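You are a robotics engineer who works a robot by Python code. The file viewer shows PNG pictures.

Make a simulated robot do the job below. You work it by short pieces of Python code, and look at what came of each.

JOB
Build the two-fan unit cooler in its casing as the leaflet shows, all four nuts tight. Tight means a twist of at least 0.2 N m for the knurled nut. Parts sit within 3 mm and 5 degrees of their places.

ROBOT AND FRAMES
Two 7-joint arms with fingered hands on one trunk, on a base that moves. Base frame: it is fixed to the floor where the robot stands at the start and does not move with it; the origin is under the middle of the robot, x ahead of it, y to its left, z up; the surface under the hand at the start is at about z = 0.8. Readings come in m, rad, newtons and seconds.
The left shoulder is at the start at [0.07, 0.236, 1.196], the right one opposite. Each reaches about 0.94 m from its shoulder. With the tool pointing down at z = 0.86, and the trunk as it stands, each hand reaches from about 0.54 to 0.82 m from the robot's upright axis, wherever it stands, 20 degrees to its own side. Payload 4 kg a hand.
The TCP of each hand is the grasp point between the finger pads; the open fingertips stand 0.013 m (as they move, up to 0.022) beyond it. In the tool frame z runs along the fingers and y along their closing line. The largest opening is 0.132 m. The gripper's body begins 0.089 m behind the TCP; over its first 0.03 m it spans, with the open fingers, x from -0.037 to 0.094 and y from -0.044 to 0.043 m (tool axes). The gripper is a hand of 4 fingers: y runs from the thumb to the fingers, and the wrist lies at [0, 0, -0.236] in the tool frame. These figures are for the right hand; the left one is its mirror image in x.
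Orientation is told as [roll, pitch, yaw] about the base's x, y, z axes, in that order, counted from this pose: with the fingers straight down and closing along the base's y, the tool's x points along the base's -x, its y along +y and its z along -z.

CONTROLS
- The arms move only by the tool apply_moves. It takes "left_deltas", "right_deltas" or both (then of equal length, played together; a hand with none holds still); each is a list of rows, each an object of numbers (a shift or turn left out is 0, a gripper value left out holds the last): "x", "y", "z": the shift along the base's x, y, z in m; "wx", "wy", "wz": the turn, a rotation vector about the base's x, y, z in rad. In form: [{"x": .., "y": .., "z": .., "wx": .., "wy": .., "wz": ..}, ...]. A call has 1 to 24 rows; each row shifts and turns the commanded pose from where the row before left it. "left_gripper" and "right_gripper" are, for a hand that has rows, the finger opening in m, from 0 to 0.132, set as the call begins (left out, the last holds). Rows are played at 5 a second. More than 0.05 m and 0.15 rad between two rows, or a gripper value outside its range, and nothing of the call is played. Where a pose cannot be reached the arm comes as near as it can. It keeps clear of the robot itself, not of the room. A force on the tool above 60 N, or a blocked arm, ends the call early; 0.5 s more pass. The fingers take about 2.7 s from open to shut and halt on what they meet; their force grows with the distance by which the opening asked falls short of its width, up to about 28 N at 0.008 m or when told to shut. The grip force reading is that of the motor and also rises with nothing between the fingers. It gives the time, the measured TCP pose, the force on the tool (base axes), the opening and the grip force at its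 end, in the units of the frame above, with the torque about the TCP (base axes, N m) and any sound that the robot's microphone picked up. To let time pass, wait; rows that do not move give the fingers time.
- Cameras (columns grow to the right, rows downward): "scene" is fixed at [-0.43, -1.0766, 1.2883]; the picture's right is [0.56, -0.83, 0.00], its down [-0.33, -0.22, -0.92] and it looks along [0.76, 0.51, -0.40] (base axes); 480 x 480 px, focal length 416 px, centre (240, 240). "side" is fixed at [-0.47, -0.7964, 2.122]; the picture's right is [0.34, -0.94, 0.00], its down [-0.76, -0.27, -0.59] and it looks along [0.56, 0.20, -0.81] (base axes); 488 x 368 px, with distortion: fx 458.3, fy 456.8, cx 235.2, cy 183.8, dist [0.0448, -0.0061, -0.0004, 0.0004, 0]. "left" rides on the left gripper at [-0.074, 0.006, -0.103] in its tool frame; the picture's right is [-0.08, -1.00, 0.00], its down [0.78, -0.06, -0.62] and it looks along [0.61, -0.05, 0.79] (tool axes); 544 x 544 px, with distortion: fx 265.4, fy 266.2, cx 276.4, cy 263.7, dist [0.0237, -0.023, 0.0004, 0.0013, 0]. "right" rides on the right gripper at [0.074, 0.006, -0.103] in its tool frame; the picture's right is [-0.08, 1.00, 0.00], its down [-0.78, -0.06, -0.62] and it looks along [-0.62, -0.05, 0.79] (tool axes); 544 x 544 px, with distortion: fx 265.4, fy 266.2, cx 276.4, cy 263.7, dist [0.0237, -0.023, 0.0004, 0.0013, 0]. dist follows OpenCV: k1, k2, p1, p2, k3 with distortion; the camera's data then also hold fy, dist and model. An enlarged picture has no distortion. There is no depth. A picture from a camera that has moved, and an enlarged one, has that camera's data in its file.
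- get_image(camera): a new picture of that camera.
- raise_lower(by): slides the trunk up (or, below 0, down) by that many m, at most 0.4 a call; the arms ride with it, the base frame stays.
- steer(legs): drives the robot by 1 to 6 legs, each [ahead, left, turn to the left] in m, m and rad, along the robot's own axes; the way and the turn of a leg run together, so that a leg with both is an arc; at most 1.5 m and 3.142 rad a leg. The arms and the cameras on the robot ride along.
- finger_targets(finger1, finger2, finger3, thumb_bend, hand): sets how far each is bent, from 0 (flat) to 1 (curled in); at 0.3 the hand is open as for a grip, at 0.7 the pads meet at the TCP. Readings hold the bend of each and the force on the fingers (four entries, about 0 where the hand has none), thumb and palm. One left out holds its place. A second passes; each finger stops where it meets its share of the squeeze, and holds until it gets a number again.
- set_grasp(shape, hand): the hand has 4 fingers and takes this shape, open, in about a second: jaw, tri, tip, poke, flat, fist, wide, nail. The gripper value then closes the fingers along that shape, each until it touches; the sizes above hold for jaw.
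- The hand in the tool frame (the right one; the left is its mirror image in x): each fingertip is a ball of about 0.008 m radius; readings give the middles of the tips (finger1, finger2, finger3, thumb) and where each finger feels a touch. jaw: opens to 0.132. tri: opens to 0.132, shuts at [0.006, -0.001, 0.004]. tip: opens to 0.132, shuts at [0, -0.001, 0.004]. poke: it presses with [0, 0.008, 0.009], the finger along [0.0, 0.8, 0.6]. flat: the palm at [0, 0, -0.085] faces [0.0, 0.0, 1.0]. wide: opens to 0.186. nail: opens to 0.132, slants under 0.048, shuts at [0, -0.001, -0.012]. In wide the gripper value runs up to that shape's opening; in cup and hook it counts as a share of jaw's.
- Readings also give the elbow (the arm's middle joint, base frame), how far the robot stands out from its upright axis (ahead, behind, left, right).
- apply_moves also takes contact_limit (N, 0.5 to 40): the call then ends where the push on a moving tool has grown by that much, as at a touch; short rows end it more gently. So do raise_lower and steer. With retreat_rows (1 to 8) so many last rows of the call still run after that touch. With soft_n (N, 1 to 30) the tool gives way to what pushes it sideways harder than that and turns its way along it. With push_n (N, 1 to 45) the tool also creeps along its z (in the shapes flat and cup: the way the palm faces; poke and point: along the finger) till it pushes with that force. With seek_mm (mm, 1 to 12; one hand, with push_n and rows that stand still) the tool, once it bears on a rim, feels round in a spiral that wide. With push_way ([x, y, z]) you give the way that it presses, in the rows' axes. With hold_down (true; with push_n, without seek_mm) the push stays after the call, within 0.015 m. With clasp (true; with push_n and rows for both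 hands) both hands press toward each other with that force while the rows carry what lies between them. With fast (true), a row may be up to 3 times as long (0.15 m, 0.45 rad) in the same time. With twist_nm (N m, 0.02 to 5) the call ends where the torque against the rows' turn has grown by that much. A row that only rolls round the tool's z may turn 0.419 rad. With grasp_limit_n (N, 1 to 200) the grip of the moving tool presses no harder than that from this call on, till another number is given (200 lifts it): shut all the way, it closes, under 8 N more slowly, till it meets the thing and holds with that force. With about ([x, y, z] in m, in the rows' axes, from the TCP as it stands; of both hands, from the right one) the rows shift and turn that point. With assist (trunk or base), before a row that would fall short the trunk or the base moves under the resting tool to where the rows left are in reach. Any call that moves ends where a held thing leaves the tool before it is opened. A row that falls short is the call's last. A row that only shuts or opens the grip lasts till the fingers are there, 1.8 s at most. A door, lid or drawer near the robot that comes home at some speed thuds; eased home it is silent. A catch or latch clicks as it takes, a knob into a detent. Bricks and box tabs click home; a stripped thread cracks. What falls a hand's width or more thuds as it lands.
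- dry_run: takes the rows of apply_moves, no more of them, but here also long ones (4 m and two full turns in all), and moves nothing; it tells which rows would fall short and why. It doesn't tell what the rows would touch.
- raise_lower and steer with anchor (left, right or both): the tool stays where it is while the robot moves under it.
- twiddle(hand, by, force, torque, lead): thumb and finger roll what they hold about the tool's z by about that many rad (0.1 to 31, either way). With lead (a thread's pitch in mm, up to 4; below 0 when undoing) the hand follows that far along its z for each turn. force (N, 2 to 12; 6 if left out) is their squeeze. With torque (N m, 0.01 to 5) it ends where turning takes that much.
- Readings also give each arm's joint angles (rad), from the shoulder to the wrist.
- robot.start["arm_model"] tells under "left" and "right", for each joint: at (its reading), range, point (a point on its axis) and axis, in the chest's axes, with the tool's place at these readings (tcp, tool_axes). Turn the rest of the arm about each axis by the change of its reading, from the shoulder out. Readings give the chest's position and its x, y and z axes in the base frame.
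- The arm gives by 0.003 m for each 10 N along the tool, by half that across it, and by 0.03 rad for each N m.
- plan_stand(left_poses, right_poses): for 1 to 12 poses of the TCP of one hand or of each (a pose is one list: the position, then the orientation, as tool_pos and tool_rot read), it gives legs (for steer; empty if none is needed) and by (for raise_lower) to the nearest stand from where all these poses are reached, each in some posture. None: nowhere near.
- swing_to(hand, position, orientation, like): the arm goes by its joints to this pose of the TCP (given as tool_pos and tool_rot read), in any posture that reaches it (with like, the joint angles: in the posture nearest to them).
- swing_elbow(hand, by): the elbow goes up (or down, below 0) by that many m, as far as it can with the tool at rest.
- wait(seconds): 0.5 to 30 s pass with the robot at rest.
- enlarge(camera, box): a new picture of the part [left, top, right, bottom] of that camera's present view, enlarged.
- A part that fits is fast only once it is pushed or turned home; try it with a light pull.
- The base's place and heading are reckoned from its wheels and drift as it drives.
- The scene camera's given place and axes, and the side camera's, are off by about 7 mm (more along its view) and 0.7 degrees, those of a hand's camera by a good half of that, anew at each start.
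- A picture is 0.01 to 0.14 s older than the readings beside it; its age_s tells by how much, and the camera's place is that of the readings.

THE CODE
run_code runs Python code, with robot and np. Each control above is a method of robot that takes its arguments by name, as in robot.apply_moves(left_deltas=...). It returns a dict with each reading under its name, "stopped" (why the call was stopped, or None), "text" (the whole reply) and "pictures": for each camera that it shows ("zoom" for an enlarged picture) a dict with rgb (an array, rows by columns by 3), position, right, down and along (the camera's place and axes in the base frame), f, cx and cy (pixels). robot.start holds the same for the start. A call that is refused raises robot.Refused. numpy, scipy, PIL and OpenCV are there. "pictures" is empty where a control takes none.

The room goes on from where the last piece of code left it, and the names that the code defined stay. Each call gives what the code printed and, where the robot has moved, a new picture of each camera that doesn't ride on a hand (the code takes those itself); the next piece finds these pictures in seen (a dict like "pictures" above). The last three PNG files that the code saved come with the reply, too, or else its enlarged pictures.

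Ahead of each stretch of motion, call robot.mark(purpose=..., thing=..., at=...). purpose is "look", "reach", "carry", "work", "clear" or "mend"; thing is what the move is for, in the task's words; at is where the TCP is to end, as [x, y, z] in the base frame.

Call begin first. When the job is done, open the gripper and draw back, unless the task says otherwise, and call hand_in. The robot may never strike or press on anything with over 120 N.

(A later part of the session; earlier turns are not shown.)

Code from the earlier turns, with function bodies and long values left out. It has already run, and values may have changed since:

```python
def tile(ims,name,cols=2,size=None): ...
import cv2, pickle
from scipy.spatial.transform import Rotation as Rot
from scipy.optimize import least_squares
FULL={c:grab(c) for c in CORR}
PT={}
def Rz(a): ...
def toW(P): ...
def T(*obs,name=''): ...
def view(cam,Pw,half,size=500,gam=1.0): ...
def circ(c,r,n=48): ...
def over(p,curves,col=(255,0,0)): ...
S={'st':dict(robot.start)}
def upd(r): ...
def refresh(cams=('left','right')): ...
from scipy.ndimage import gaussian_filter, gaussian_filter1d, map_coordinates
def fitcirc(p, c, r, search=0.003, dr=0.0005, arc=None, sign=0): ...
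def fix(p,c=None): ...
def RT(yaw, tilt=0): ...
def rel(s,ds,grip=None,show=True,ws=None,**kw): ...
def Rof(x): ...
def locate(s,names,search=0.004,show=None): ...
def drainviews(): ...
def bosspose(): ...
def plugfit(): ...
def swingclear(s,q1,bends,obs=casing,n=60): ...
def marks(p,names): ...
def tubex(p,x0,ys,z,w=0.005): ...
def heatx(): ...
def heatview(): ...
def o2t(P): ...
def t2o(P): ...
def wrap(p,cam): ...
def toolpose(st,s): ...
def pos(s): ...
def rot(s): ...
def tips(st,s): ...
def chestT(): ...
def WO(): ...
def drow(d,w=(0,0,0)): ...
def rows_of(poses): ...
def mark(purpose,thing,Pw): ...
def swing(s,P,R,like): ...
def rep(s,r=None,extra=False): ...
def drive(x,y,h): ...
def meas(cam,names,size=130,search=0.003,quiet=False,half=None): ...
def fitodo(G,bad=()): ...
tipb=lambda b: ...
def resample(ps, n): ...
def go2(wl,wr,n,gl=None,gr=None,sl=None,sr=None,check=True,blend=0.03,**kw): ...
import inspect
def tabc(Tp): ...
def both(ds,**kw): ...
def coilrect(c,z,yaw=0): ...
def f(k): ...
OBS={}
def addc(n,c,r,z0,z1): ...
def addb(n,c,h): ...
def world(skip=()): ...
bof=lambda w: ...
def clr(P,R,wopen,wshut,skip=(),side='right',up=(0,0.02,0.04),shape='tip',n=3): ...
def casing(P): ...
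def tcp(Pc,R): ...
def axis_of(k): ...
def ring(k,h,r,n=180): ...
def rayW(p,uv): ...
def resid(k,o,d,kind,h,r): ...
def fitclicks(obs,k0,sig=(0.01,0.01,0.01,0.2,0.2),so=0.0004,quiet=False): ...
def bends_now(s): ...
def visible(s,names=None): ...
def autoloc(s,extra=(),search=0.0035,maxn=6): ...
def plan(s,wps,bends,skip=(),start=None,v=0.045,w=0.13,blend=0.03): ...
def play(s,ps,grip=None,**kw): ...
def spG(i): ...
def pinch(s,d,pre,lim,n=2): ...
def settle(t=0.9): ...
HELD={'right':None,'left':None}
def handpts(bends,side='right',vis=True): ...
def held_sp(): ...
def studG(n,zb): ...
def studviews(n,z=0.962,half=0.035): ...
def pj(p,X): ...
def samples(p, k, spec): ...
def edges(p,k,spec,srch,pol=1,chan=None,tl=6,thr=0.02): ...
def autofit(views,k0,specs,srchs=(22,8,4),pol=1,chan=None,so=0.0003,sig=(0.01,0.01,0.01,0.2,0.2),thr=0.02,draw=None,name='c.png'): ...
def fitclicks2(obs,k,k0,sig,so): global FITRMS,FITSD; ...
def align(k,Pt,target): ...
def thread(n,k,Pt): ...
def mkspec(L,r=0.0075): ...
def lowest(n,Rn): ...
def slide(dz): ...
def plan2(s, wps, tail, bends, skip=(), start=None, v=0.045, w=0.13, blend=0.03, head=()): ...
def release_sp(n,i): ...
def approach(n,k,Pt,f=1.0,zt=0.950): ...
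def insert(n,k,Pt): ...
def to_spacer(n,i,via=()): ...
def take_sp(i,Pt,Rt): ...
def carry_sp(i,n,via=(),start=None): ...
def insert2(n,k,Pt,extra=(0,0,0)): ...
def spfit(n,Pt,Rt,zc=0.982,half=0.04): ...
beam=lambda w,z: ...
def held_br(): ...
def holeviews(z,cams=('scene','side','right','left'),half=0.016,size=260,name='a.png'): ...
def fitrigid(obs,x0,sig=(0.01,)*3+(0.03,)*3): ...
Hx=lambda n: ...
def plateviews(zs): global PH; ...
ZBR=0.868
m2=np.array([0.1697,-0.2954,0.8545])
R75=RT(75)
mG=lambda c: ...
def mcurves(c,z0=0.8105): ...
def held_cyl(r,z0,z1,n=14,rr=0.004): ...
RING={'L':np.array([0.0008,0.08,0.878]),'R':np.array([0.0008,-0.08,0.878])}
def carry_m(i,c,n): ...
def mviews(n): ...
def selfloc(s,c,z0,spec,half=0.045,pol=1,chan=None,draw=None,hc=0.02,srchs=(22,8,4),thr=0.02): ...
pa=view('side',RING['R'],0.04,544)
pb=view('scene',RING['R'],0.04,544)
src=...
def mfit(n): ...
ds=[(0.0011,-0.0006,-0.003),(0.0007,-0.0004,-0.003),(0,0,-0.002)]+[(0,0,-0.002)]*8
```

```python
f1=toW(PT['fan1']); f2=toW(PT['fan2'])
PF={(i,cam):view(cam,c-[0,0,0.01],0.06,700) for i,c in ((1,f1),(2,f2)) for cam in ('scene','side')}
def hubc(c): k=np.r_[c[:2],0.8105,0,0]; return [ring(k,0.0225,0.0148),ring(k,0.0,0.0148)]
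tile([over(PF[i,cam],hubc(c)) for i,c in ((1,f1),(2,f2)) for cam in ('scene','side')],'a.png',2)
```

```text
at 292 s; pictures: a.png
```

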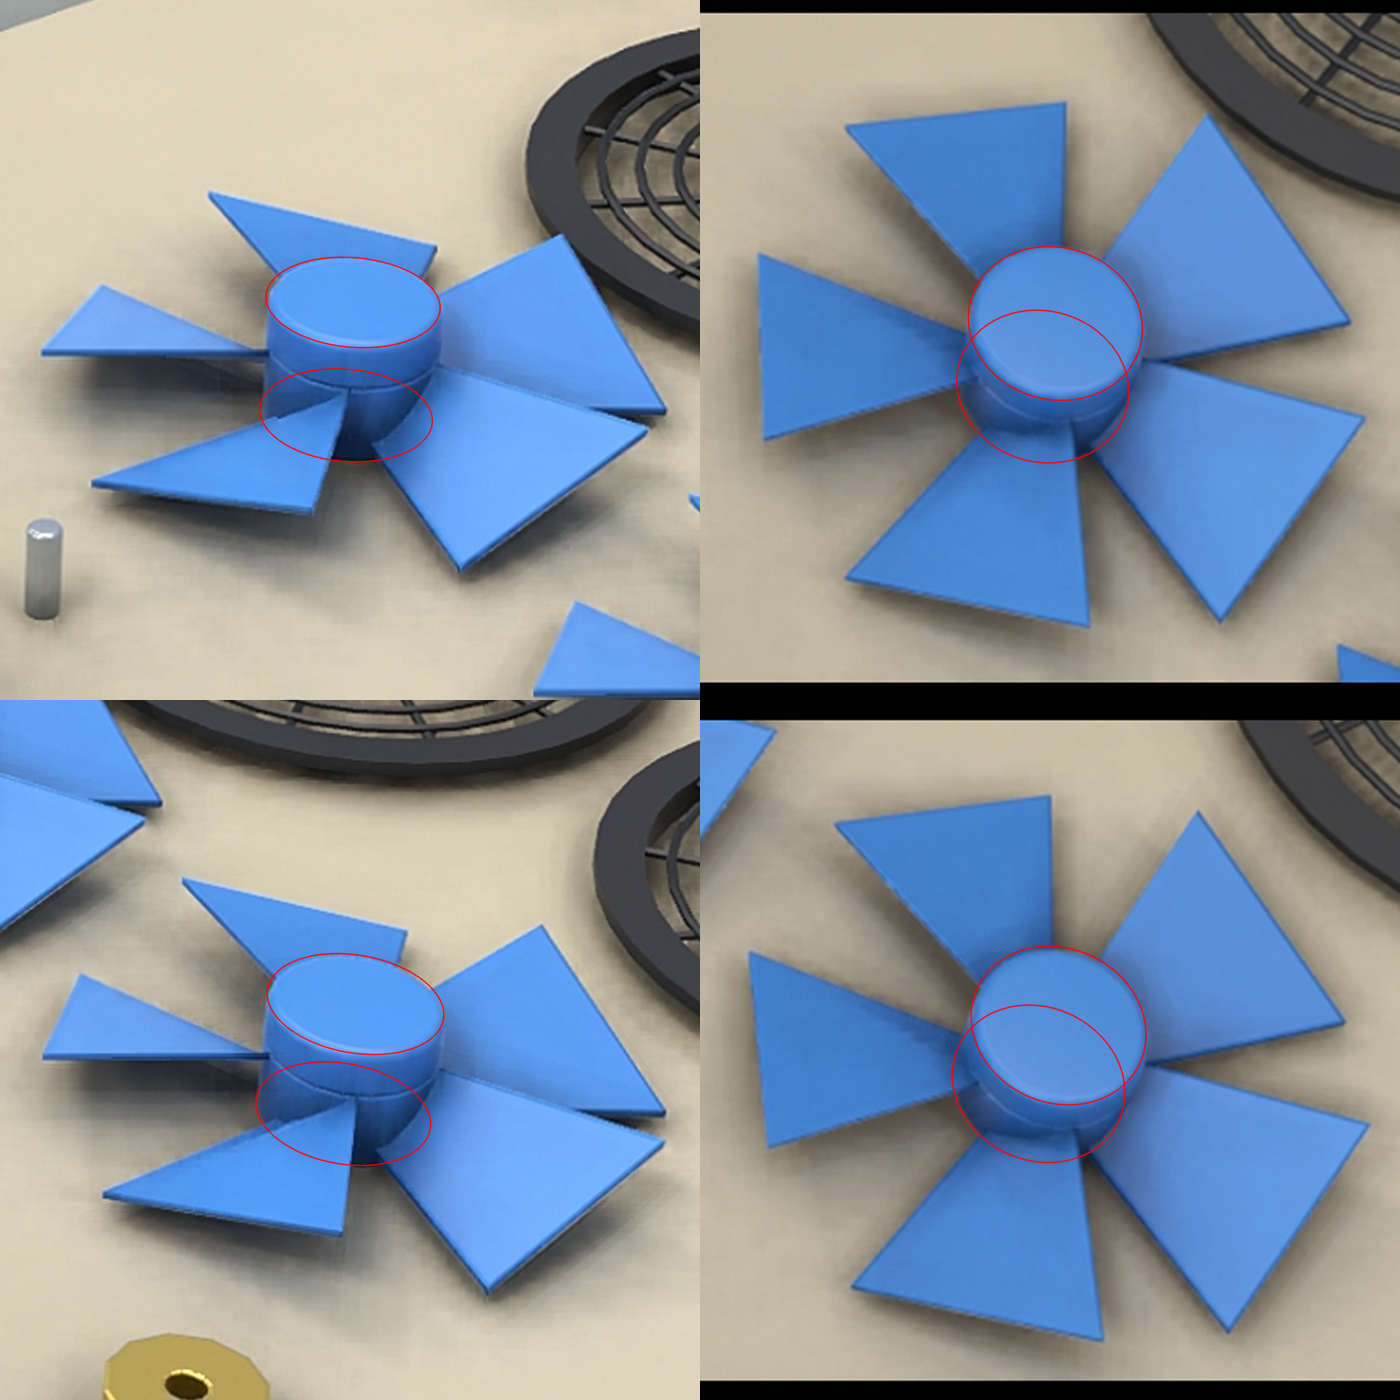

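```python
pairs=[((210,192),(146,126)),((437,247),(366,102)),((563,235),(509,114)),((666,410),(650,322)),((648,429),(665,416)),((461,570),(522,621)),((314,510),(389,626)),((92,482),(146,577)),((42,352),(66,440)),((102,286),(59,254)),((346,393),(372,424)),((374,447),(392,452))]
import io,contextlib
for a,b in pairs:
    with contextlib.redirect_stdout(io.StringIO()): X=T((PF[1,'scene'],1,a),(PF[1,'side'],1,b))
    d=X-f1; print('r %.1f az %.1f h %.1f'%(np.hypot(*d[:2])*1000,np.degrees(np.arctan2(d[1],d[0])),(X[2]-0.8105)*1000))
for a,b in [((184,179),(136,124)),((406,232),(351,96)),((343,532),(403,639))]:
    with contextlib.redirect_stdout(io.StringIO()): X=T((PF[2,'scene'],1,a),(PF[2,'side'],1,b))
    d=X-f2; print('fan2 r %.1f az %.1f h %.1f'%(np.hypot(*d[:2])*1000,np.degrees(np.arctan2(d[1],d[0])),(X[2]-0.8105)*1000))
```

```text
r 53.8 az 76.0 h 15.1
r 54.5 az 30.7 h 4.0
r 54.5 az 4.4 h 15.3
r 54.4 az -40.4 h 4.1
r 54.1 az -66.0 h 14.8
r 53.5 az -111.6 h 3.4
r 53.0 az -138.5 h 14.6
r 53.1 az 175.1 h 3.9
r 53.2 az 148.9 h 14.9
r 53.5 az 102.5 h 4.0
r 15.0 az -133.1 h 13.8
r 16.3 az -115.8 h 3.8
fan2 r 53.3 az 76.7 h 15.1
fan2 r 53.6 az 30.8 h 4.1
fan2 r 53.9 az -138.7 h 15.0
at 292 s; pictures: none, as the robot has not moved
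```

```python
def bladepts(az0=0):
    P=[]
    for k in range(5):
        A=np.radians(az0+72*k); pol=lambda r,az,h:np.array([r*np.cos(A+np.radians(az)),r*np.sin(A+np.radians(az)),h])
        q=[pol(0.015,27.5,0.004),pol(0.054,30.7,0.004),pol(0.054,76.3,0.015),pol(0.015,81,0.014)]
        for u in np.linspace(0,1,40):
            for v in np.linspace(0,1,30): P.append((q[0]*(1-u)+q[1]*u)*(1-v)+(q[3]*(1-u)+q[2]*u)*v)
    return np.array(P)
from scipy.spatial import cKDTree
BT=cKDTree(bladepts())
def tipclear(yaw,hf,ht):
    e=np.array([-np.sin(np.radians(yaw)),np.cos(np.radians(yaw)),0]); t=np.array([e[1],-e[0],0]); out=[]
    for sg,h,nail in ((1,hf,(0.001,0.0085)),(-1,ht,(0.005,0.0095))):
        m=9
        for r in (0.0205,0.023,0.026):
            C=sg*e*r+[0,0,h]; m=min(m,BT.query(C)[0]-0.0072)
            for w in (-0.003,0,0.003): m=min(m,BT.query(C+sg*e*nail[0]+t*w-[0,0,nail[1]-0.001])[0]-0.001)
        out.append(round(m*1000,1))
    return out
for yaw in range(30,111,4): print(yaw,tipclear(yaw,0.0192,0.0208),tipclear(yaw,0.020,0.020))
```

```text
30 [0.9, -0.3] [1.7, -1.1]
34 [0.3, 0.2] [1.0, -0.6]
38 [-0.3, 0.8] [0.3, 0.2]
42 [-0.8, 1.7] [-0.4, 1.1]
46 [-0.4, 2.6] [-0.6, 2.1]
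50 [-0.8, 3.6] [-0.5, 3.1]
54 [-1.5, 3.9] [-0.8, 3.2]
58 [-2.2, 3.2] [-1.4, 2.4]
62 [-2.2, 2.4] [-1.4, 1.7]
66 [-1.8, 1.7] [-1.1, 1.0]
70 [-1.3, 1.0] [-0.6, 0.2]
74 [-0.4, 0.2] [0.2, -0.5]
78 [0.5, -0.5] [1.1, -0.5]
82 [1.6, -0.7] [2.1, -0.5]
86 [2.6, -0.8] [3.1, -0.4]
90 [3.0, -0.6] [3.7, -0.8]
94 [2.3, -0.6] [3.0, -1.4]
98 [1.6, -0.6] [2.4, -1.4]
102 [0.9, -0.3] [1.7, -1.1]
106 [0.3, 0.2] [1.0, -0.6]
110 [-0.3, 0.8] [0.3, 0.2]
at 292 s; pictures: none, as the robot has not moved
```

```python
addc('mR',RING['R'],0.024,ZBR,0.894); addc('mRs',RING['R'],0.003,ZBR,0.912); HELD['right']=None
mark('clear','fan motor 2',pos('right')+[0,0,0.06])
rel('right',[(0,0,0)],grip=0.054,show=False); print(S['st']['right_finger forces'])
RF=RT(104); ZFG=0.8105+0.0202; fG=lambda c:tcp([c[0],c[1],ZFG],RF)
def to_fan(i,c,mid,skip,P0):
    G=fG(c); tl=[0.018,0.013,0.009,0.006,0.003,0.001]
    ps,c_,ok=plan2('right',mid+[(G+[0,0,sum(tl)+0.006],RF)],tl,tipb(bof(0.05)),skip=('fan%d'%i,'board')+skip,head=[0.008,0.016],blend=0.025,v=0.046,start=(P0,rot('right')))
    assert ok and c_>0.005
    mark('reach','fan %d'%i,G); play('right',ps,grip=0.044); settle(); rep('right',extra=True)
    Pt,Rt=autoloc('right'); print('to go (tool)',Rt.T@(G-Pt))
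    tile([over(view(cam,c-[0,0,0.008],0.04,544),hubc(c)) for cam in ('right','scene')],'a.png',2); return Pt,Rt
print(clr(fG(f1),RF,0.044,0.026,('fan1','board')),clr(fG(f2),RF,0.044,0.026,('fan1','fan2','board')))
Pt,Rt=to_fan(1,f1,[(np.array([0.002,-0.085,0.965]),RT(78)),(np.array([0.025,-0.2,0.98]),RT(88)),(np.array([0.065,-0.37,0.955]),RF),(np.r_[f1[:2],0.915],RF)],('mR','mRs','ringR'),0.5*(pos('right')+tcp(np.r_[RING['R'][:2],ZBR+0.019],R75)))
```

```text
[0.0, 0.0, 0.0, 0.0, 0.0, 0.1]
[('peg3', np.float64(8.6)), ('nut2', np.float64(17.8)), ('g1', np.float64(24.1))] [('nut3', np.float64(1.1)), ('g2', np.float64(27.8)), ('peg4', np.float64(30.6))]
19 rows; clearance (0.0126, 'beam') [ 0.    -0.081  0.893] every row is in reach
right t=299.0 [ 0.0741 -0.396   0.8405] yaw 103.9 lean (-0.1,-0.2) F [ 0.6 -0.5 -0.1] T [ 0.02 -0.02 -0.01] open 0.0432 grip 0.1 | stop: -
right t=299.0 [ 0.0741 -0.396   0.8405] yaw 103.9 lean (-0.1,-0.2) F [ 0.6 -0.5 -0.1] T [ 0.02 -0.02 -0.01] open 0.0432 grip 0.1 | stop: -
   q [1.26, 0.95, -2.14, 1.22, -0.73, 0.09, -1.44] cz 1.4462 ff [0.1, 0.0, 0.0, 0.1, 0.0, 0.0] tips(mm) [[23.1, 102.4, -11.3], [-0.8, 30.1, 4.6], [-22.8, 101.3, -11.4], [0.0, -32.8, 3.5]]
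right jFR [-1.3 -0.7]
true [ 0.0741 -0.3953  0.8406] read [ 0.0741 -0.396   0.8405] res [-0.02  0.  ]
to go (tool) [0.0001 0.0008 0.0054]
at 299 s; pictures: scene, side, l1.png, a.png
```

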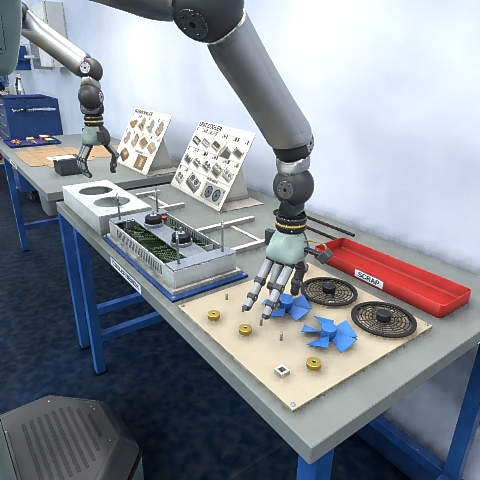

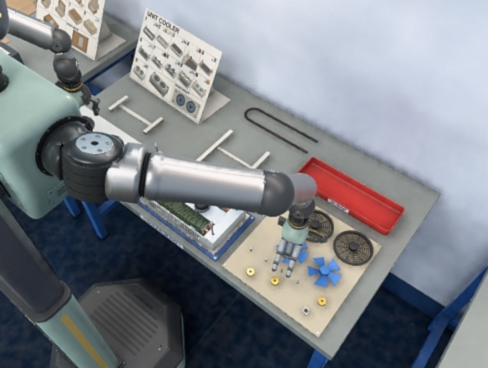

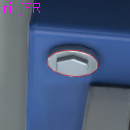

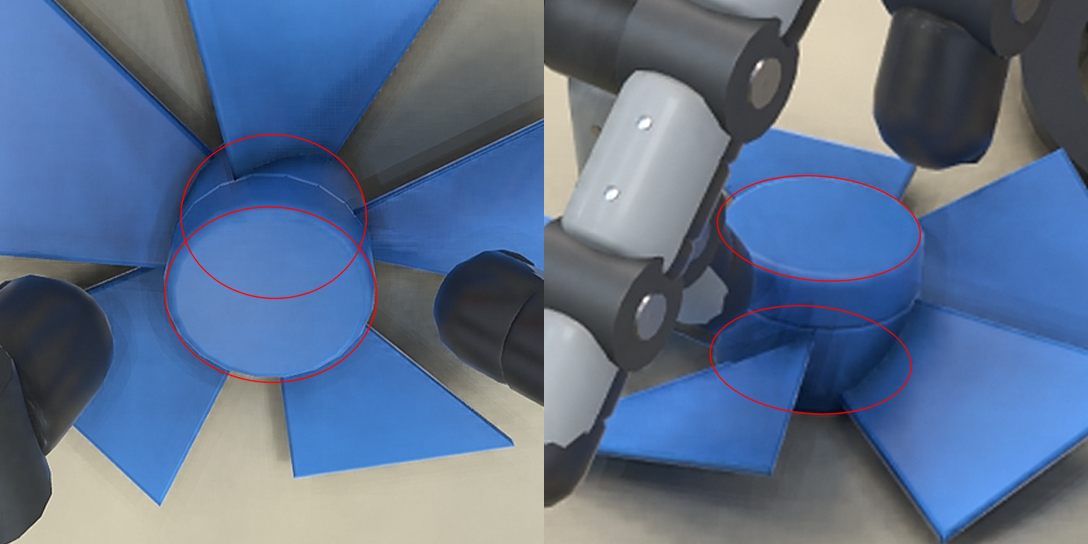

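```python
def take_fan(c,Pt):
    d=fG(c)-Pt; rel('right',[d*[1,1,0.6],d*[0,0,0.4]],grip=0.037,show=False); 
    rel('right',[(0,0,0)],grip=0.0,grasp_limit_n=20,show=False)
    if S['st']['right_finger forces'][1]<12: rel('right',[(0,0,0)],show=False)
    rep('right',extra=True); settle(0.4); refresh(('right',))
    tile([over(view(cam,c-[0,0,0.008],0.04,544),hubc(c)) for cam in ('right','scene')],'a.png',2)
take_fan(f1,Pt)
```

```text
right t=301.3 [ 0.0723 -0.3958  0.8357] yaw 103.9 lean (-0.2,-0.2) F [0.3 0.9 2.7] T [ 0.03 -0.05  0.  ] open 0.0224 grip 19.8 | stop: -
   q [1.25, 0.94, -2.14, 1.21, -0.72, 0.09, -1.44] cz 1.4462 ff [0.0, 18.2, 0.1, 0.1, 17.6, 0.0] tips(mm) [[23.2, 95.3, -5.7], [-0.2, 18.0, 4.8], [-23.4, 87.7, -0.9], [-0.5, -20.3, 3.6]]
   meanF [0.5 0.4 2.3]   touch [None, [-0.4, 13.8, 6.3], None, [0.8, -15.4, 5.6]]
at 301 s; pictures: scene, side, a.png
```

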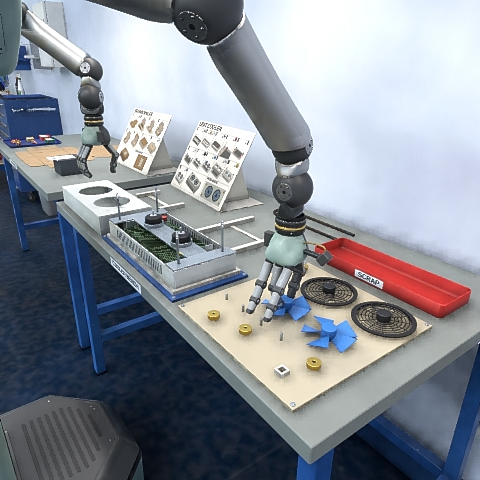

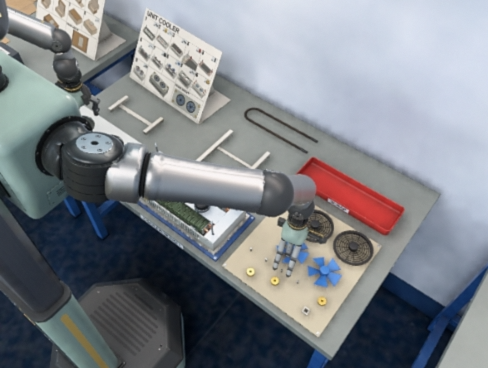

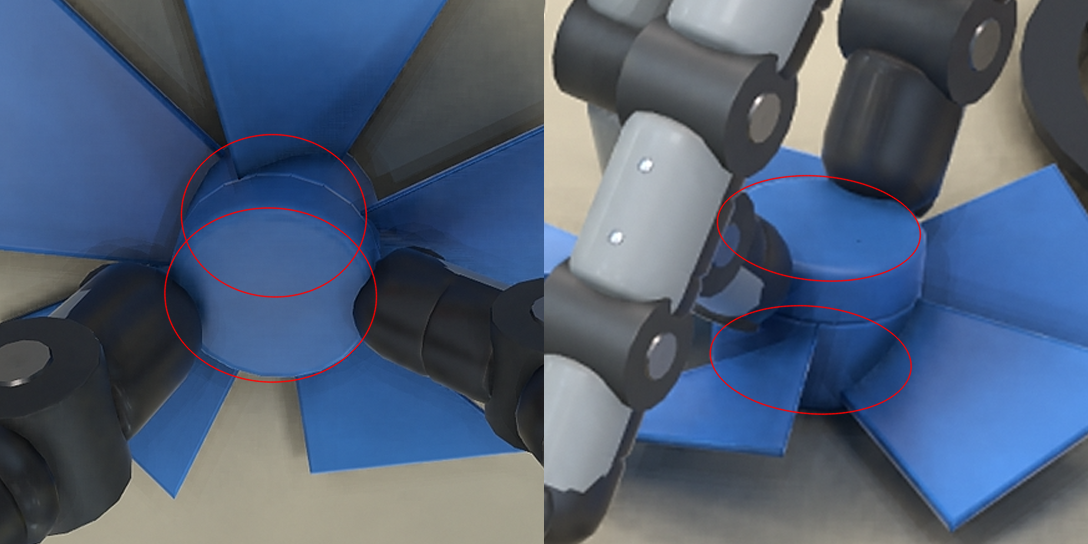

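```python
Pt,Rt=autoloc('right'); tp=np.array(S['st']['right_fingertips'])@Rt.T+Pt; print(tp)
def ball(p,C,r):
    o=toW(fix(p)['position']); d=(C-o)/np.linalg.norm(C-o); u=np.cross(d,[0,0,1]); u/=np.linalg.norm(u); v=np.cross(d,u); t=np.linspace(0,2*np.pi,40); return C+r*(np.outer(np.cos(t),u)+np.outer(np.sin(t),v))
p1=view('scene',f1-[0,0,0.006],0.03,700); p2=view('right',f1-[0,0,0.006],0.03,700)
k_=np.r_[f1[:2],0.8105,0,0]
tile([over(p,[ball(p,tp[1],0.008),ball(p,tp[3],0.008),ring(k_,0.0145,0.015),ring(k_,0.023,0.0135)]) for p in (p1,p2)],'a.png',2)
```

```text
right jFR [-0.5 -0.7]
true [ 0.0739 -0.3945  0.8368] read [ 0.0723 -0.3958  0.8357] res [-0.01  0.  ]
[[-0.013  -0.4401  0.8423]
 [ 0.0564 -0.3987  0.832 ]
 [-0.0169 -0.393   0.8376]
 [ 0.0934 -0.3891  0.8332]]
at 301 s; pictures: l1.png, a.png
```

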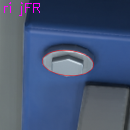

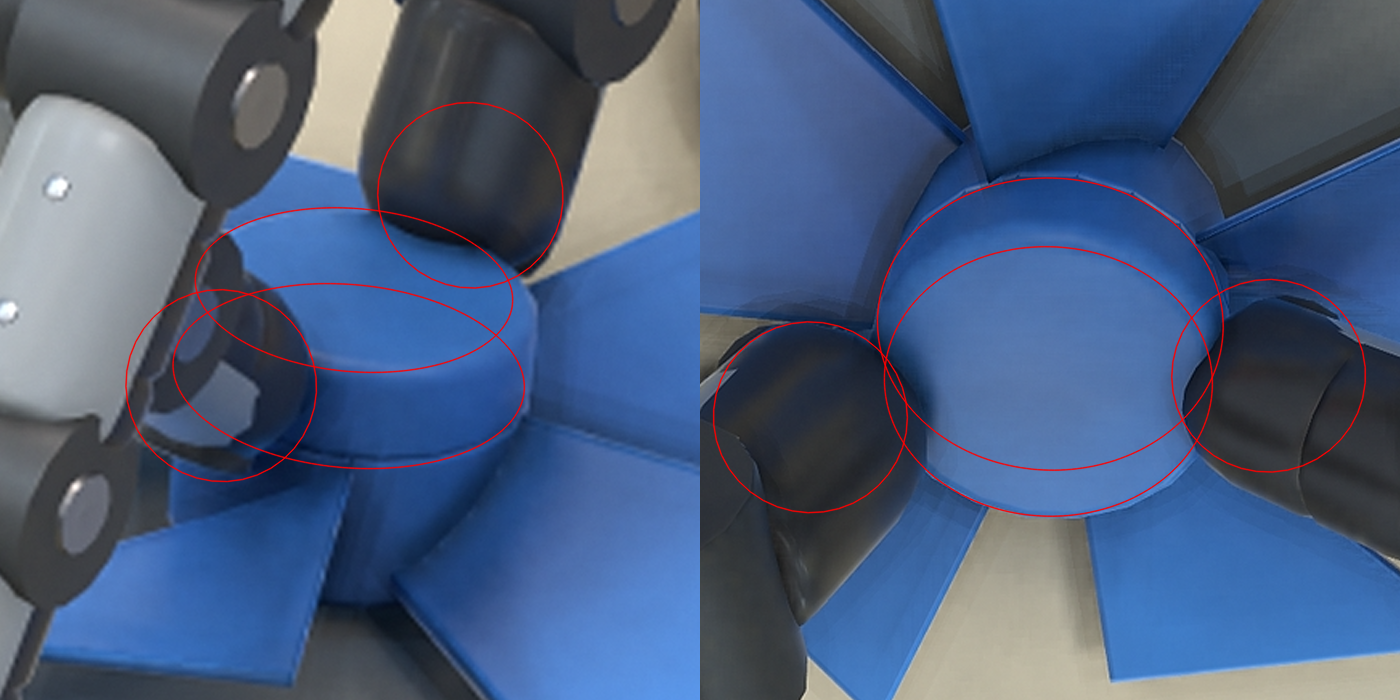

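```python
mark('mend','fan 1: pinch a little lower',fG(f1)-[0,0,0.0016])
rel('right',[(0,0,0)],grip=0.033,show=False); rep('right')
rel('right',[(0,0,-0.0016),(0,0,0)],show=False); rep('right',extra=True)
rel('right',[(0,0,0)],grip=0.0,grasp_limit_n=14,show=False)
if S['st']['right_finger forces'][1]<9: rel('right',[(0,0,0)],show=False)
rep('right',extra=True); settle(0.4)
Pt,Rt=autoloc('right'); tp=np.array(S['st']['right_fingertips'])@Rt.T+Pt; print(tp[[1,3]])
p1=view('scene',f1-[0,0,0.006],0.03,600); p2=view('right',f1-[0,0,0.006],0.03,600)
tile([over(p,[ball(p,tp[1],0.008),ball(p,tp[3],0.008),ring(k_,0.0145,0.015),ring(k_,0.023,0.0135)]) for p in (p1,p2)],'a.png',2)
```

```text
right t=302.6 [ 0.0718 -0.3964  0.8351] yaw 103.9 lean (-0.1,-0.2) F [-0.5  0.   0.5] T [ 0.01 -0.02  0.  ] open 0.0346 grip 0.1 | stop: -
right t=303.3 [ 0.0734 -0.3959  0.8351] yaw 103.9 lean (-0.1,-0.2) F [-0.2  0.5  2.2] T [ 0.01 -0.06  0.03] open 0.0341 grip 0.0 | stop: -
   q [1.25, 0.94, -2.14, 1.2, -0.72, 0.09, -1.44] cz 1.4462 ff [0.1, 0.7, 0.1, 0.1, 1.7, 0.0] tips(mm) [[23.1, 94.9, -6.2], [-0.1, 25.4, 5.2], [-23.4, 87.7, -0.9], [0.2, -26.1, 3.2]]
   touch [None, [4.8, 23.0, 14.2], None, [4.8, -28.8, 14.2]]
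right t=304.7 [ 0.0741 -0.3961  0.8355] yaw 103.9 lean (-0.2,-0.3) F [0.3 0.  2.9] T [ 0.03 -0.05 -0.03] open 0.0232 grip 13.9 | stop: -
   q [1.25, 0.94, -2.14, 1.2, -0.72, 0.09, -1.44] cz 1.4472 ff [0.0, 12.7, 0.0, 0.1, 13.8, 0.0] tips(mm) [[23.0, 94.3, -5.0], [0.1, 19.0, 5.6], [-23.6, 94.0, -4.9], [-0.6, -20.7, 3.2]]
   meanF [0.1 0.2 4.1]   touch [None, [0.1, 13.5, 5.8], None, [1.3, -16.4, 7.8]]
right jFR [-0.5 -1.9]
true [ 0.0743 -0.3951  0.8358] read [ 0.0741 -0.3961  0.8355] res [-0.01  0.01]
[[ 0.0559 -0.3997  0.8301]
 [ 0.0942 -0.3895  0.8327]]
at 305 s; pictures: scene, side, l1.png, a.png
```

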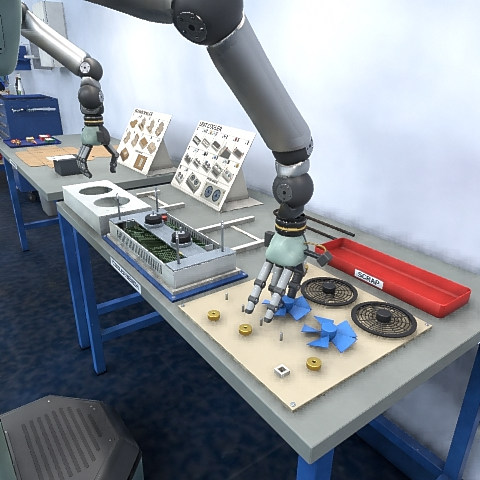

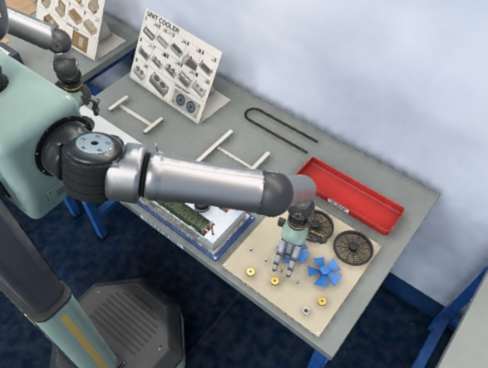

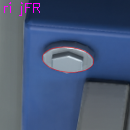

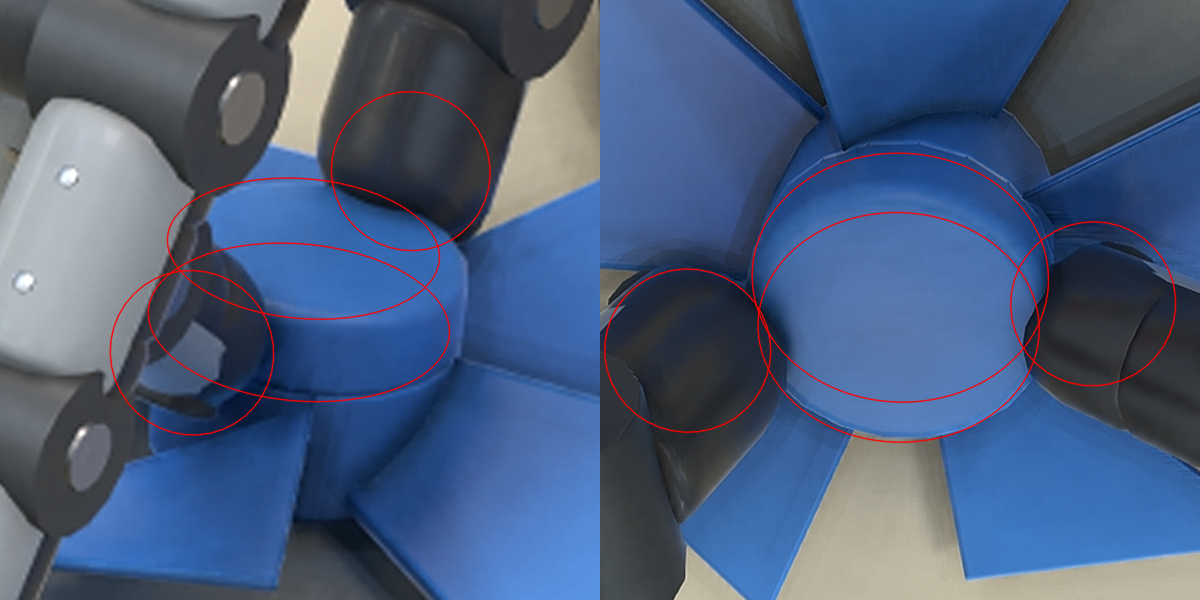

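```python
mark('carry','fan 1',np.array([0.001,0.079,0.923]))
pa=view('right',f1-[0,0,0.006],0.03,500)
rel('right',[(0,0,0.003),(0,0,0.004),(0,0,0.003),(0,0,0),(0,0,0)],show=False); rep('right',extra=True); settle(1.0)
refresh(('right',)); c=f1+[0,0,0.008]
tile([view('scene',c-[0,0,0.008],0.06,600)['rgb'],view('right',c-[0,0,0.006],0.06,600)['rgb']],'a.png',2)
```

```text
right t=305.9 [ 0.0748 -0.3961  0.8441] yaw 103.9 lean (-0.0,-0.2) F [-0.1  0.3 -0.9] T [ 0.01 -0.01  0.05] open 0.0228 grip 13.9 | stop: -
   q [1.27, 0.96, -2.14, 1.22, -0.74, 0.09, -1.44] cz 1.4463 ff [0.0, 12.0, 0.0, 0.0, 10.9, 0.1] tips(mm) [[22.9, 77.8, 4.6], [0.1, 19.0, 5.6], [-23.2, 80.3, 3.6], [-0.6, -20.7, 3.2]]
   meanF [-0.2  0.1 -0.1]   touch [None, [-0.9, 14.3, 6.8], None, [1.1, -14.6, 6.3]]
at 306 s; pictures: scene, side, a.png
```

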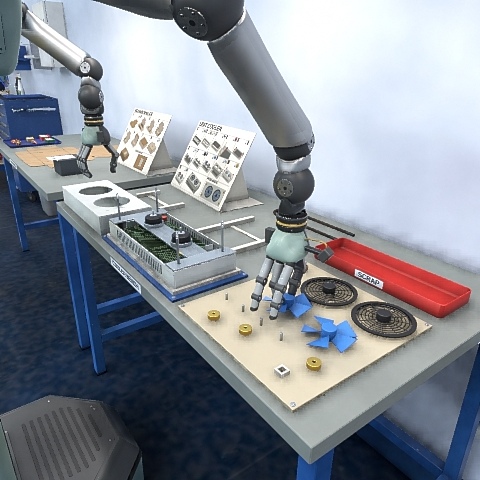

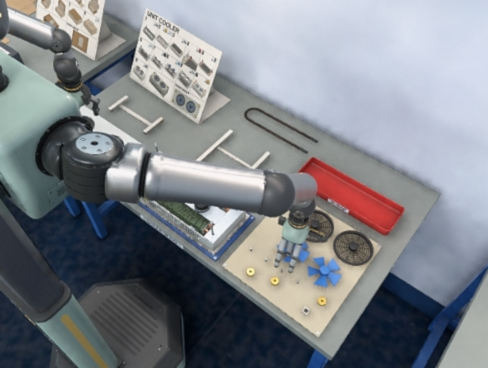

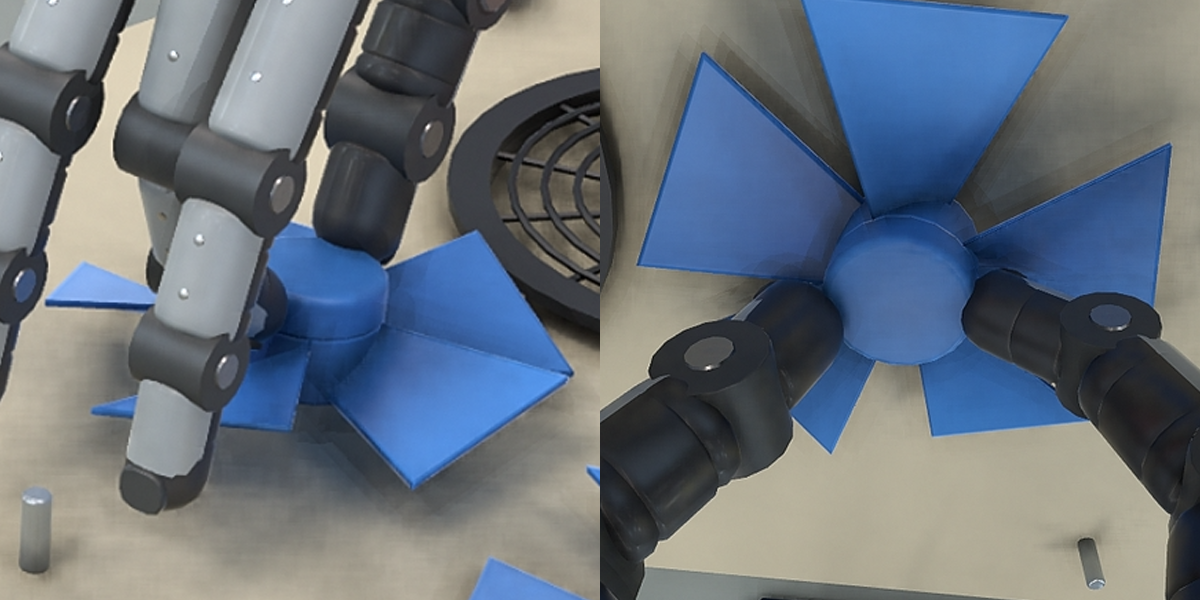

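```python
FC=np.array([[0.0536*np.cos(np.radians(a+72*k)),0.0536*np.sin(np.radians(a+72*k)),h] for k in range(5) for a,h in ((30.8,0.0036),(76.3,0.0146))])
FR_=np.array([[0.015*np.cos(np.radians(a+72*k)),0.015*np.sin(np.radians(a+72*k)),h] for k in range(5) for a,h in ((27.5,0.004),(81,0.014))])
def bluem(p):
    im=np.asarray(p['rgb'],float); return gaussian_filter((im[...,2]-im[...,0])/(im[...,2]+im[...,0]+10),0.8)>0.2
def fancorners(p,x,win):
    R=Rot.from_rotvec(x[3:]).as_matrix(); U=pj(p,FC@R.T+x[:3]); V=pj(p,FR_@R.T+x[:3]); m=bluem(p); H_,W_=m.shape; out=[]; g=np.asarray(p['rgb'],float).max(-1)
    yy,xx=np.nonzero(m); Q=np.c_[xx,yy]
    for j in range(10):
        u=U[j]; a=V[j]-u; b=U[j^1]-u; a/=np.linalg.norm(a); b/=np.linalg.norm(b); d=-(a+b); ang=np.degrees(np.arccos(a@b))
        if u.min()<win or u[0]>W_-win or u[1]>H_-win or ang>125 or ang<20: continue
        d/=np.linalg.norm(d); q=Q[np.linalg.norm(Q-u,axis=1)<win]
        if len(q)<10: continue
        e=q[(q@d).argmax()]
        if np.linalg.norm(e-u)>win-3: continue
        if not(m[tuple(np.round(e+(a+b)*10).astype(int)[::-1])] and m[tuple(np.round(e+a*22+b*5).astype(int)[::-1])] and m[tuple(np.round(e+b*22+a*5).astype(int)[::-1])]): continue
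        out.append((p,e+d*1.0,FC[j]))
    return out
def fitrigid2(obs,x0,xp,sig):
    D=[(rayW(p,uv),np.array(X,float)) for p,uv,X in obs]
    def f(x):
        R=Rot.from_rotvec(x[3:]).as_matrix(); r=[]
        for (o,d),X in D: v=R@X+x[:3]-o; e=(v-d*(v@d))/0.0004; n=np.linalg.norm(e); r+=list(e*np.sqrt(np.log1p(n*n/2)*2)/max(n,1e-9))
        return np.r_[r,(x-xp)/np.array(sig)]
    s=least_squares(f,x0,x_scale=0.001); R=Rot.from_rotvec(s.x[3:]).as_matrix()
    res=[np.linalg.norm(np.cross(R@X+s.x[:3]-o,d))*1000 for (o,d),X in D]; return s.x,np.round(res,1),np.round(np.sqrt(np.diag(np.linalg.inv(s.jac.T@s.jac)))*[1000,1000,1000,57,57,57],2)
def fanfit(x0,cams=('right','scene','side'),name='a.png',extra=lambda:[]):
    PV=[view(cam,x0[:3]+[0,0,0.005],0.066,640) for cam in cams]; x=np.array(x0,float)
    for win in (34,20,12):
        obs=sum([fancorners(p,x,win) for p in PV],[]); x,res,sd=fitrigid2(obs,x,x0,(0.004,)*3+(0.15,)*3)
    R=Rot.from_rotvec(x[3:]).as_matrix(); k=np.r_[x[:3],R[0,2]/R[2,2],R[1,2]/R[2,2]]; ims=[]
    for p in PV:
        im=over(p,[np.array([FR_[2*j],FC[2*j],FC[2*j+1],FR_[2*j+1]])@R.T+x[:3] for j in range(5)]+[ring(k,0.0145,0.015),ring(k,0.0225,0.0145)]+extra())
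        for q,uv,_ in obs:
            if q is p: cv2.circle(im,tuple(np.round(uv).astype(int)),3,(0,255,255),-1)
        ims.append(im)
    tile(ims,name,len(ims)); print('base',x[:3],'tilt',np.round(np.degrees(k[3:]),1),'yaw %.1f'%np.degrees(x[5]),'sd',sd,'res',res); return x,k
Pt,Rt=autoloc('right')
xf,kf=fanfit(np.r_[f1[:2],0.8195,0,0.06,0],cams=('right','scene'))
pa=view('right',kf[:3]+[0,0,0.01],0.06,600); o1=S['st']['right_opening']
upd(robot.wait(seconds=1.0)); rep('right',extra=True); refresh(('right',))
```

```text
right jFR [0.3 1. ]
true [ 0.0742 -0.3963  0.8441] read [ 0.0748 -0.3961  0.8441] res [ 0.01 -0.01]
base [ 0.0728 -0.3989  0.82  ] tilt [4.6 0.5] yaw 3.0 sd [0.16 0.2  0.23 0.25 0.28 0.17] res [0.2 0.  0.1 0.2 0.6 0.4 0.2 0.6 0.4 0.6 0.3 0.2 0.4 0.4]
right t=306.9 [ 0.0746 -0.3962  0.8441] yaw 103.9 lean (-0.0,-0.2) F [-0.6  0.6 -0.6] T [-0.02 -0.02 -0.02] open 0.0228 grip 14.0 | stop: -
   q [1.27, 0.96, -2.14, 1.22, -0.74, 0.09, -1.44] cz 1.4463 ff [0.0, 12.0, 0.0, 0.0, 10.9, 0.0] tips(mm) [[22.9, 77.8, 4.6], [0.1, 19.0, 5.6], [-23.4, 79.2, 3.0], [-0.6, -20.7, 3.2]]
   meanF [-0.  -0.2 -0.2]   touch [None, [-0.3, 14.1, 6.4], None, [1.8, -14.3, 6.5]]
at 307 s; pictures: scene, side, l1.png, a.png
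```

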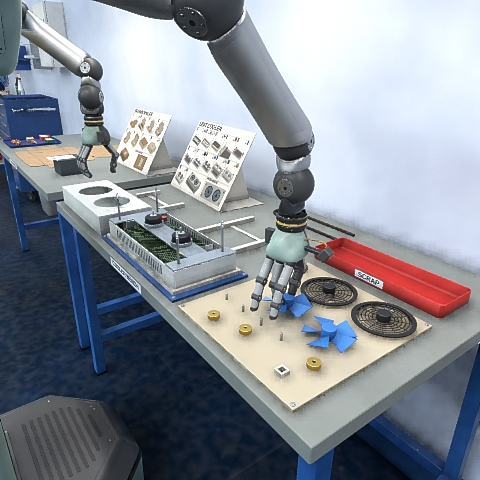

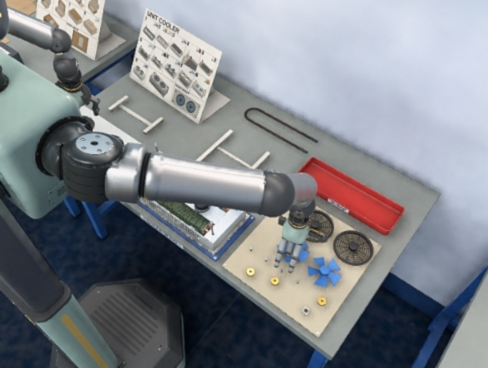

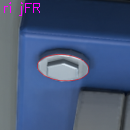

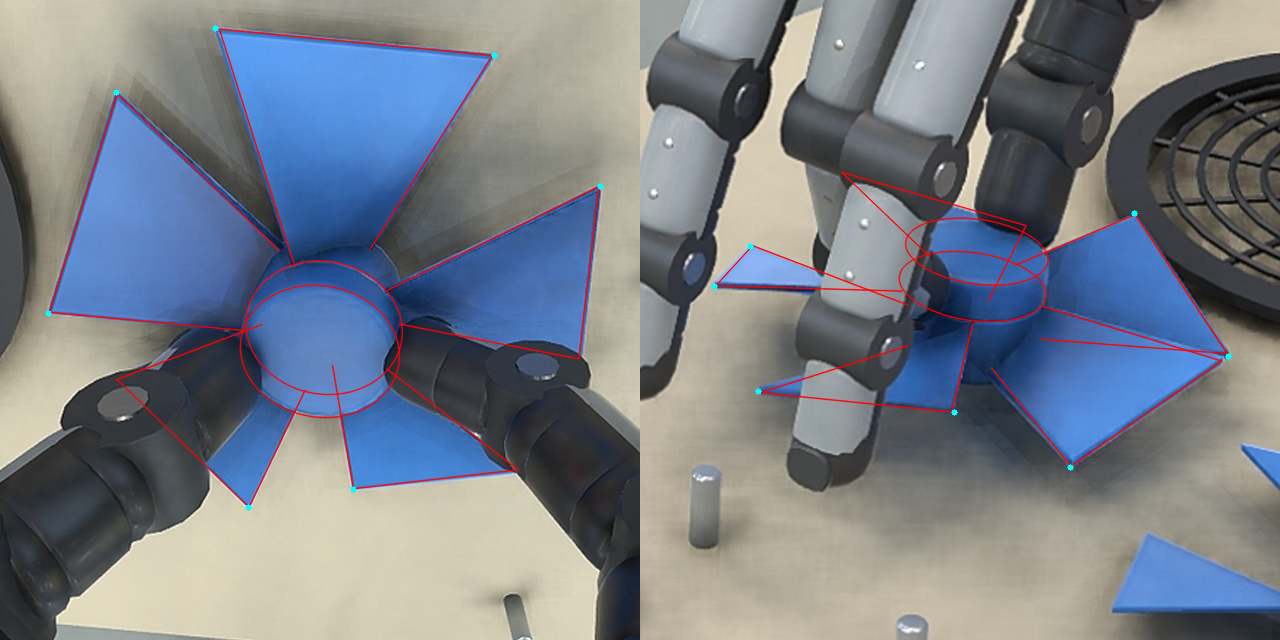

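```python
SPEC_M2=[('c',0.0235,0.024,-1,75,13),('s',0.012,0.021,0.024,4)]
def shaftpos(n,cams=('scene','side')):
    PV=[view(cam,RING[n]+[0,0,0.022],0.03,544) for cam in cams]; o=[]
    for p in PV:
        cc,rr,sc=fitcirc(p,np.r_[RING[n][:2],ZBR+0.0293],0.009,0.0025,dr=0.0002,sign=-1); o.append(cc); print(n,p['cam'] if 'cam' in p else '',cc,round(rr,4),round(sc,2))
    return o,PV
ims=[]
for n in 'LR':
    o,PV=shaftpos(n)
    ims+=[over(p,[circ(c,0.009),circ(np.r_[c[:2],0.912],0.0025)]) for p,c in zip(PV,o)]
tile(ims,'b.png',4)
```

```text
L scene [0.0021 0.0821 0.8973] 0.0091 0.28
L side [0.0002 0.0788 0.8973] 0.0093 0.02
R scene [ 0.0019 -0.0782  0.8973] 0.0092 0.23
R side [ 0.0012 -0.0794  0.8973] 0.0091 0.03
at 307 s; pictures: none, as the robot has not moved
```

```python
def carry_fan(i,n,kf,Pt,Rt,zb=0.921):
    a=axis_of(kf); Rw=Rot.from_rotvec([a[1],-a[0],0]).as_matrix(); b=kf[:3]-Pt; Rn=Rz(np.radians(-10))@Rw@Rt; bt=Rt.T@b
    Hh=np.r_[RING[n][:2]+[0.0005,0],zb]-Rn@bt; tl=[0.012,0.009,0.006,0.004,0.002,0.001]; top=Hh+[0,0,sum(tl)]
    HELD['right']=held_cyl(0.054,0.008,0.023,n=24); OBS.pop('fan%d'%i)
    wps=[(np.r_[Pt[:2]+[-0.005,0.02],0.955],Rt),(np.array([0.03,-0.25,0.99]),Rn),(np.array([0.005,-0.10 if n=='L' else -0.11,0.99]),Rn)]+([(np.r_[top[0],top[1]-0.03,0.988],Rn)] if n=='L' else [])+[(top,Rn)]
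    ps,c_,ok=plan2('right',wps,tl,[0.25,bof(0.023),0.25,bof(0.023)],skip=('board','m%ss'%n),head=[0.008],blend=0.025,v=0.044,start=(Pt,Rt))
    assert ok and c_>0.005 and len(ps)<=25
    mark('carry','fan %d'%i,Hh-[0,0,zb-0.8975]); play('right',ps); settle(); rep('right',extra=True); return ps[-1]
carry_fan(1,'L',kf,Pt,Rt)
refresh(('right',)); print(visible('right'))
xf,kf=fanfit(np.r_[RING['L'][:2],0.921,0,0,np.radians(3-10)],cams=('right','scene','side'),extra=lambda:[ring(np.r_[RING['L'][:2],ZBR,0,0],h,r) for h,r in ((0.0235,0.024),(0.044,0.0025),(0.01,0.0277))])
```

```text
22 rows; clearance (0.0084, 'g1') [ 0.074 -0.396  0.847] every row is in reach
right t=308.8 [ 0.0478 -0.3126  0.9743] yaw 98.6 lean (-2.7,0.1) F [ 0.7 -0.5  0.8] T [ 0.02 -0.   -0.02] open 0.0053 grip 0.1 | stop: stopped in row 8 (right hand): the held thing left the tool; the commanded pose is now the measured one
right t=308.8 [ 0.0478 -0.3126  0.9743] yaw 98.6 lean (-2.7,0.1) F [ 0.7 -0.5  0.8] T [ 0.02 -0.   -0.02] open 0.0053 grip 0.1 | stop: stopped in row 8 (right hand): the held thing left the tool; the commanded pose is now the measured one
   q [1.57, 1.16, -2.09, 1.82, -1.02, -0.15, -1.09] cz 1.4461 ff [0.1, 0.0, 0.0, 0.0, 0.0, 0.0] tips(mm) [[22.4, 100.5, -11.3], [-0.3, 9.2, 5.2], [-23.1, 100.7, -11.2], [0.7, -12.8, 3.6]]
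['nut1', 'nut4', 'bNL', 'jNR']
base [0.0003 0.0802 0.921 ] tilt [ 0. -0.] yaw -7.0 sd [4.   4.   4.   8.55 8.55 8.55] res []
at 309 s; pictures: scene, side, a.png
```

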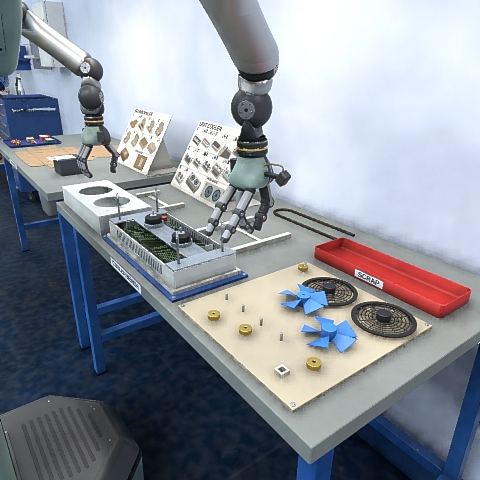

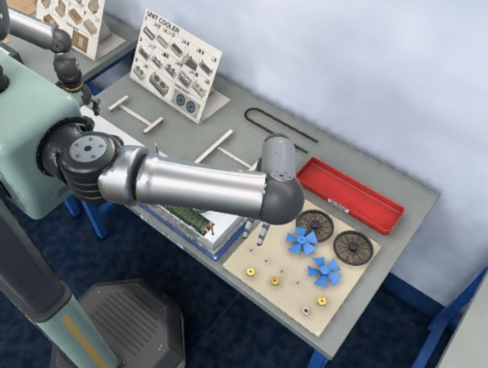

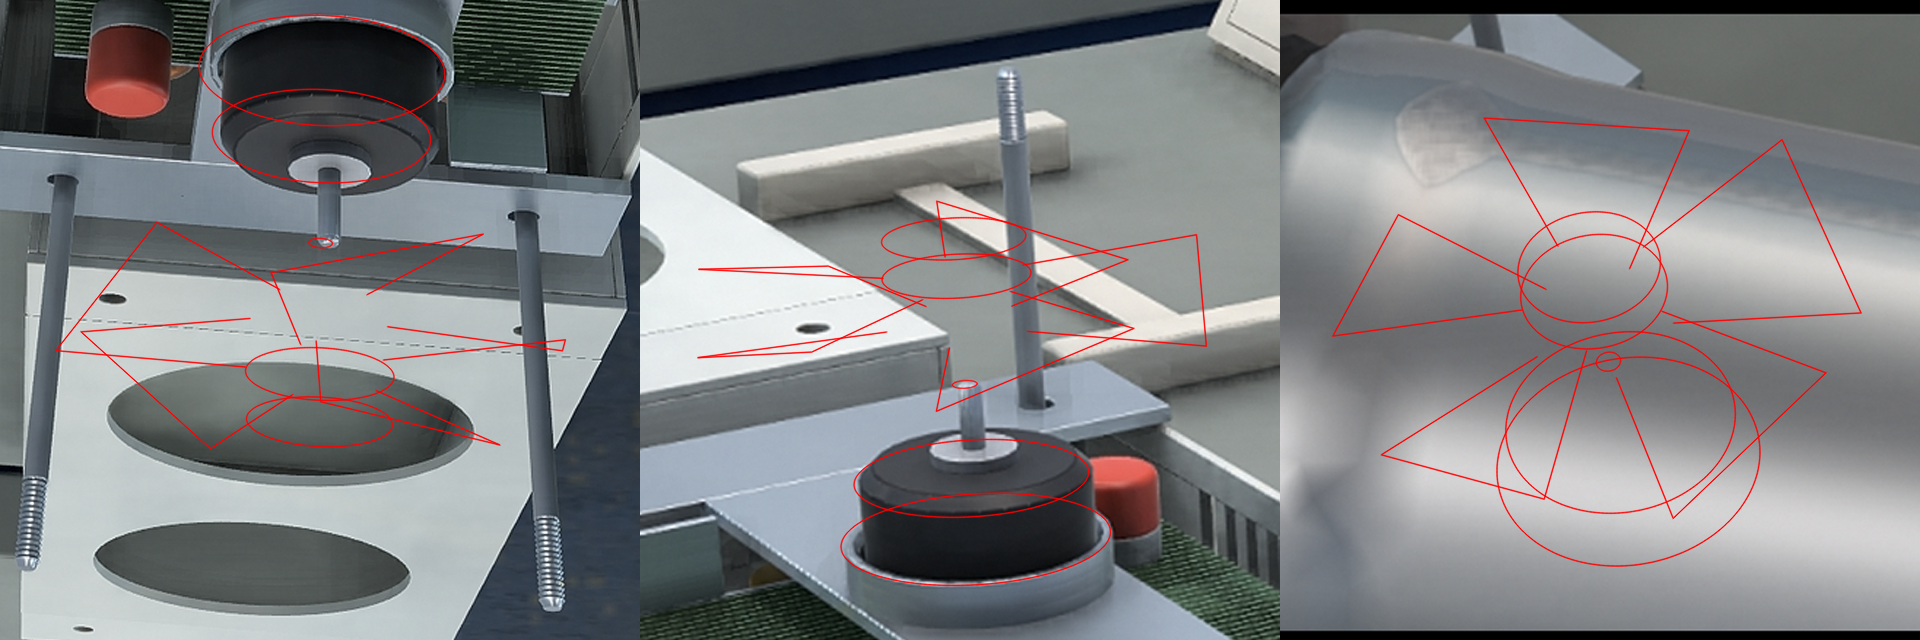

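```python
HELD['right']=None; print({k:v for k,v in S['last'].items() if 'heard' in k})
c=np.array([0.115,-0.385,0.825]); Pt,Rt=autoloc('right')
tile([view(cam,c,0.085,620)['rgb'] for cam in ('right','scene','side')]+[FULL['right']['rgb']],'a.png',2)
```

```text
{}
right nut1 [-2.3 -1.2]; bNL [-2.7 -1. ]; nut4 [-1.4 -1.1]; jNR [-2.6 -1. ]
true [ 0.0489 -0.3116  0.9753] read [ 0.0478 -0.3126  0.9743] res [ 0.18 -0.07 -0.18 -0.05  0.03  0.05 -0.07  0.08]
at 309 s; pictures: l1.png, a.png
```

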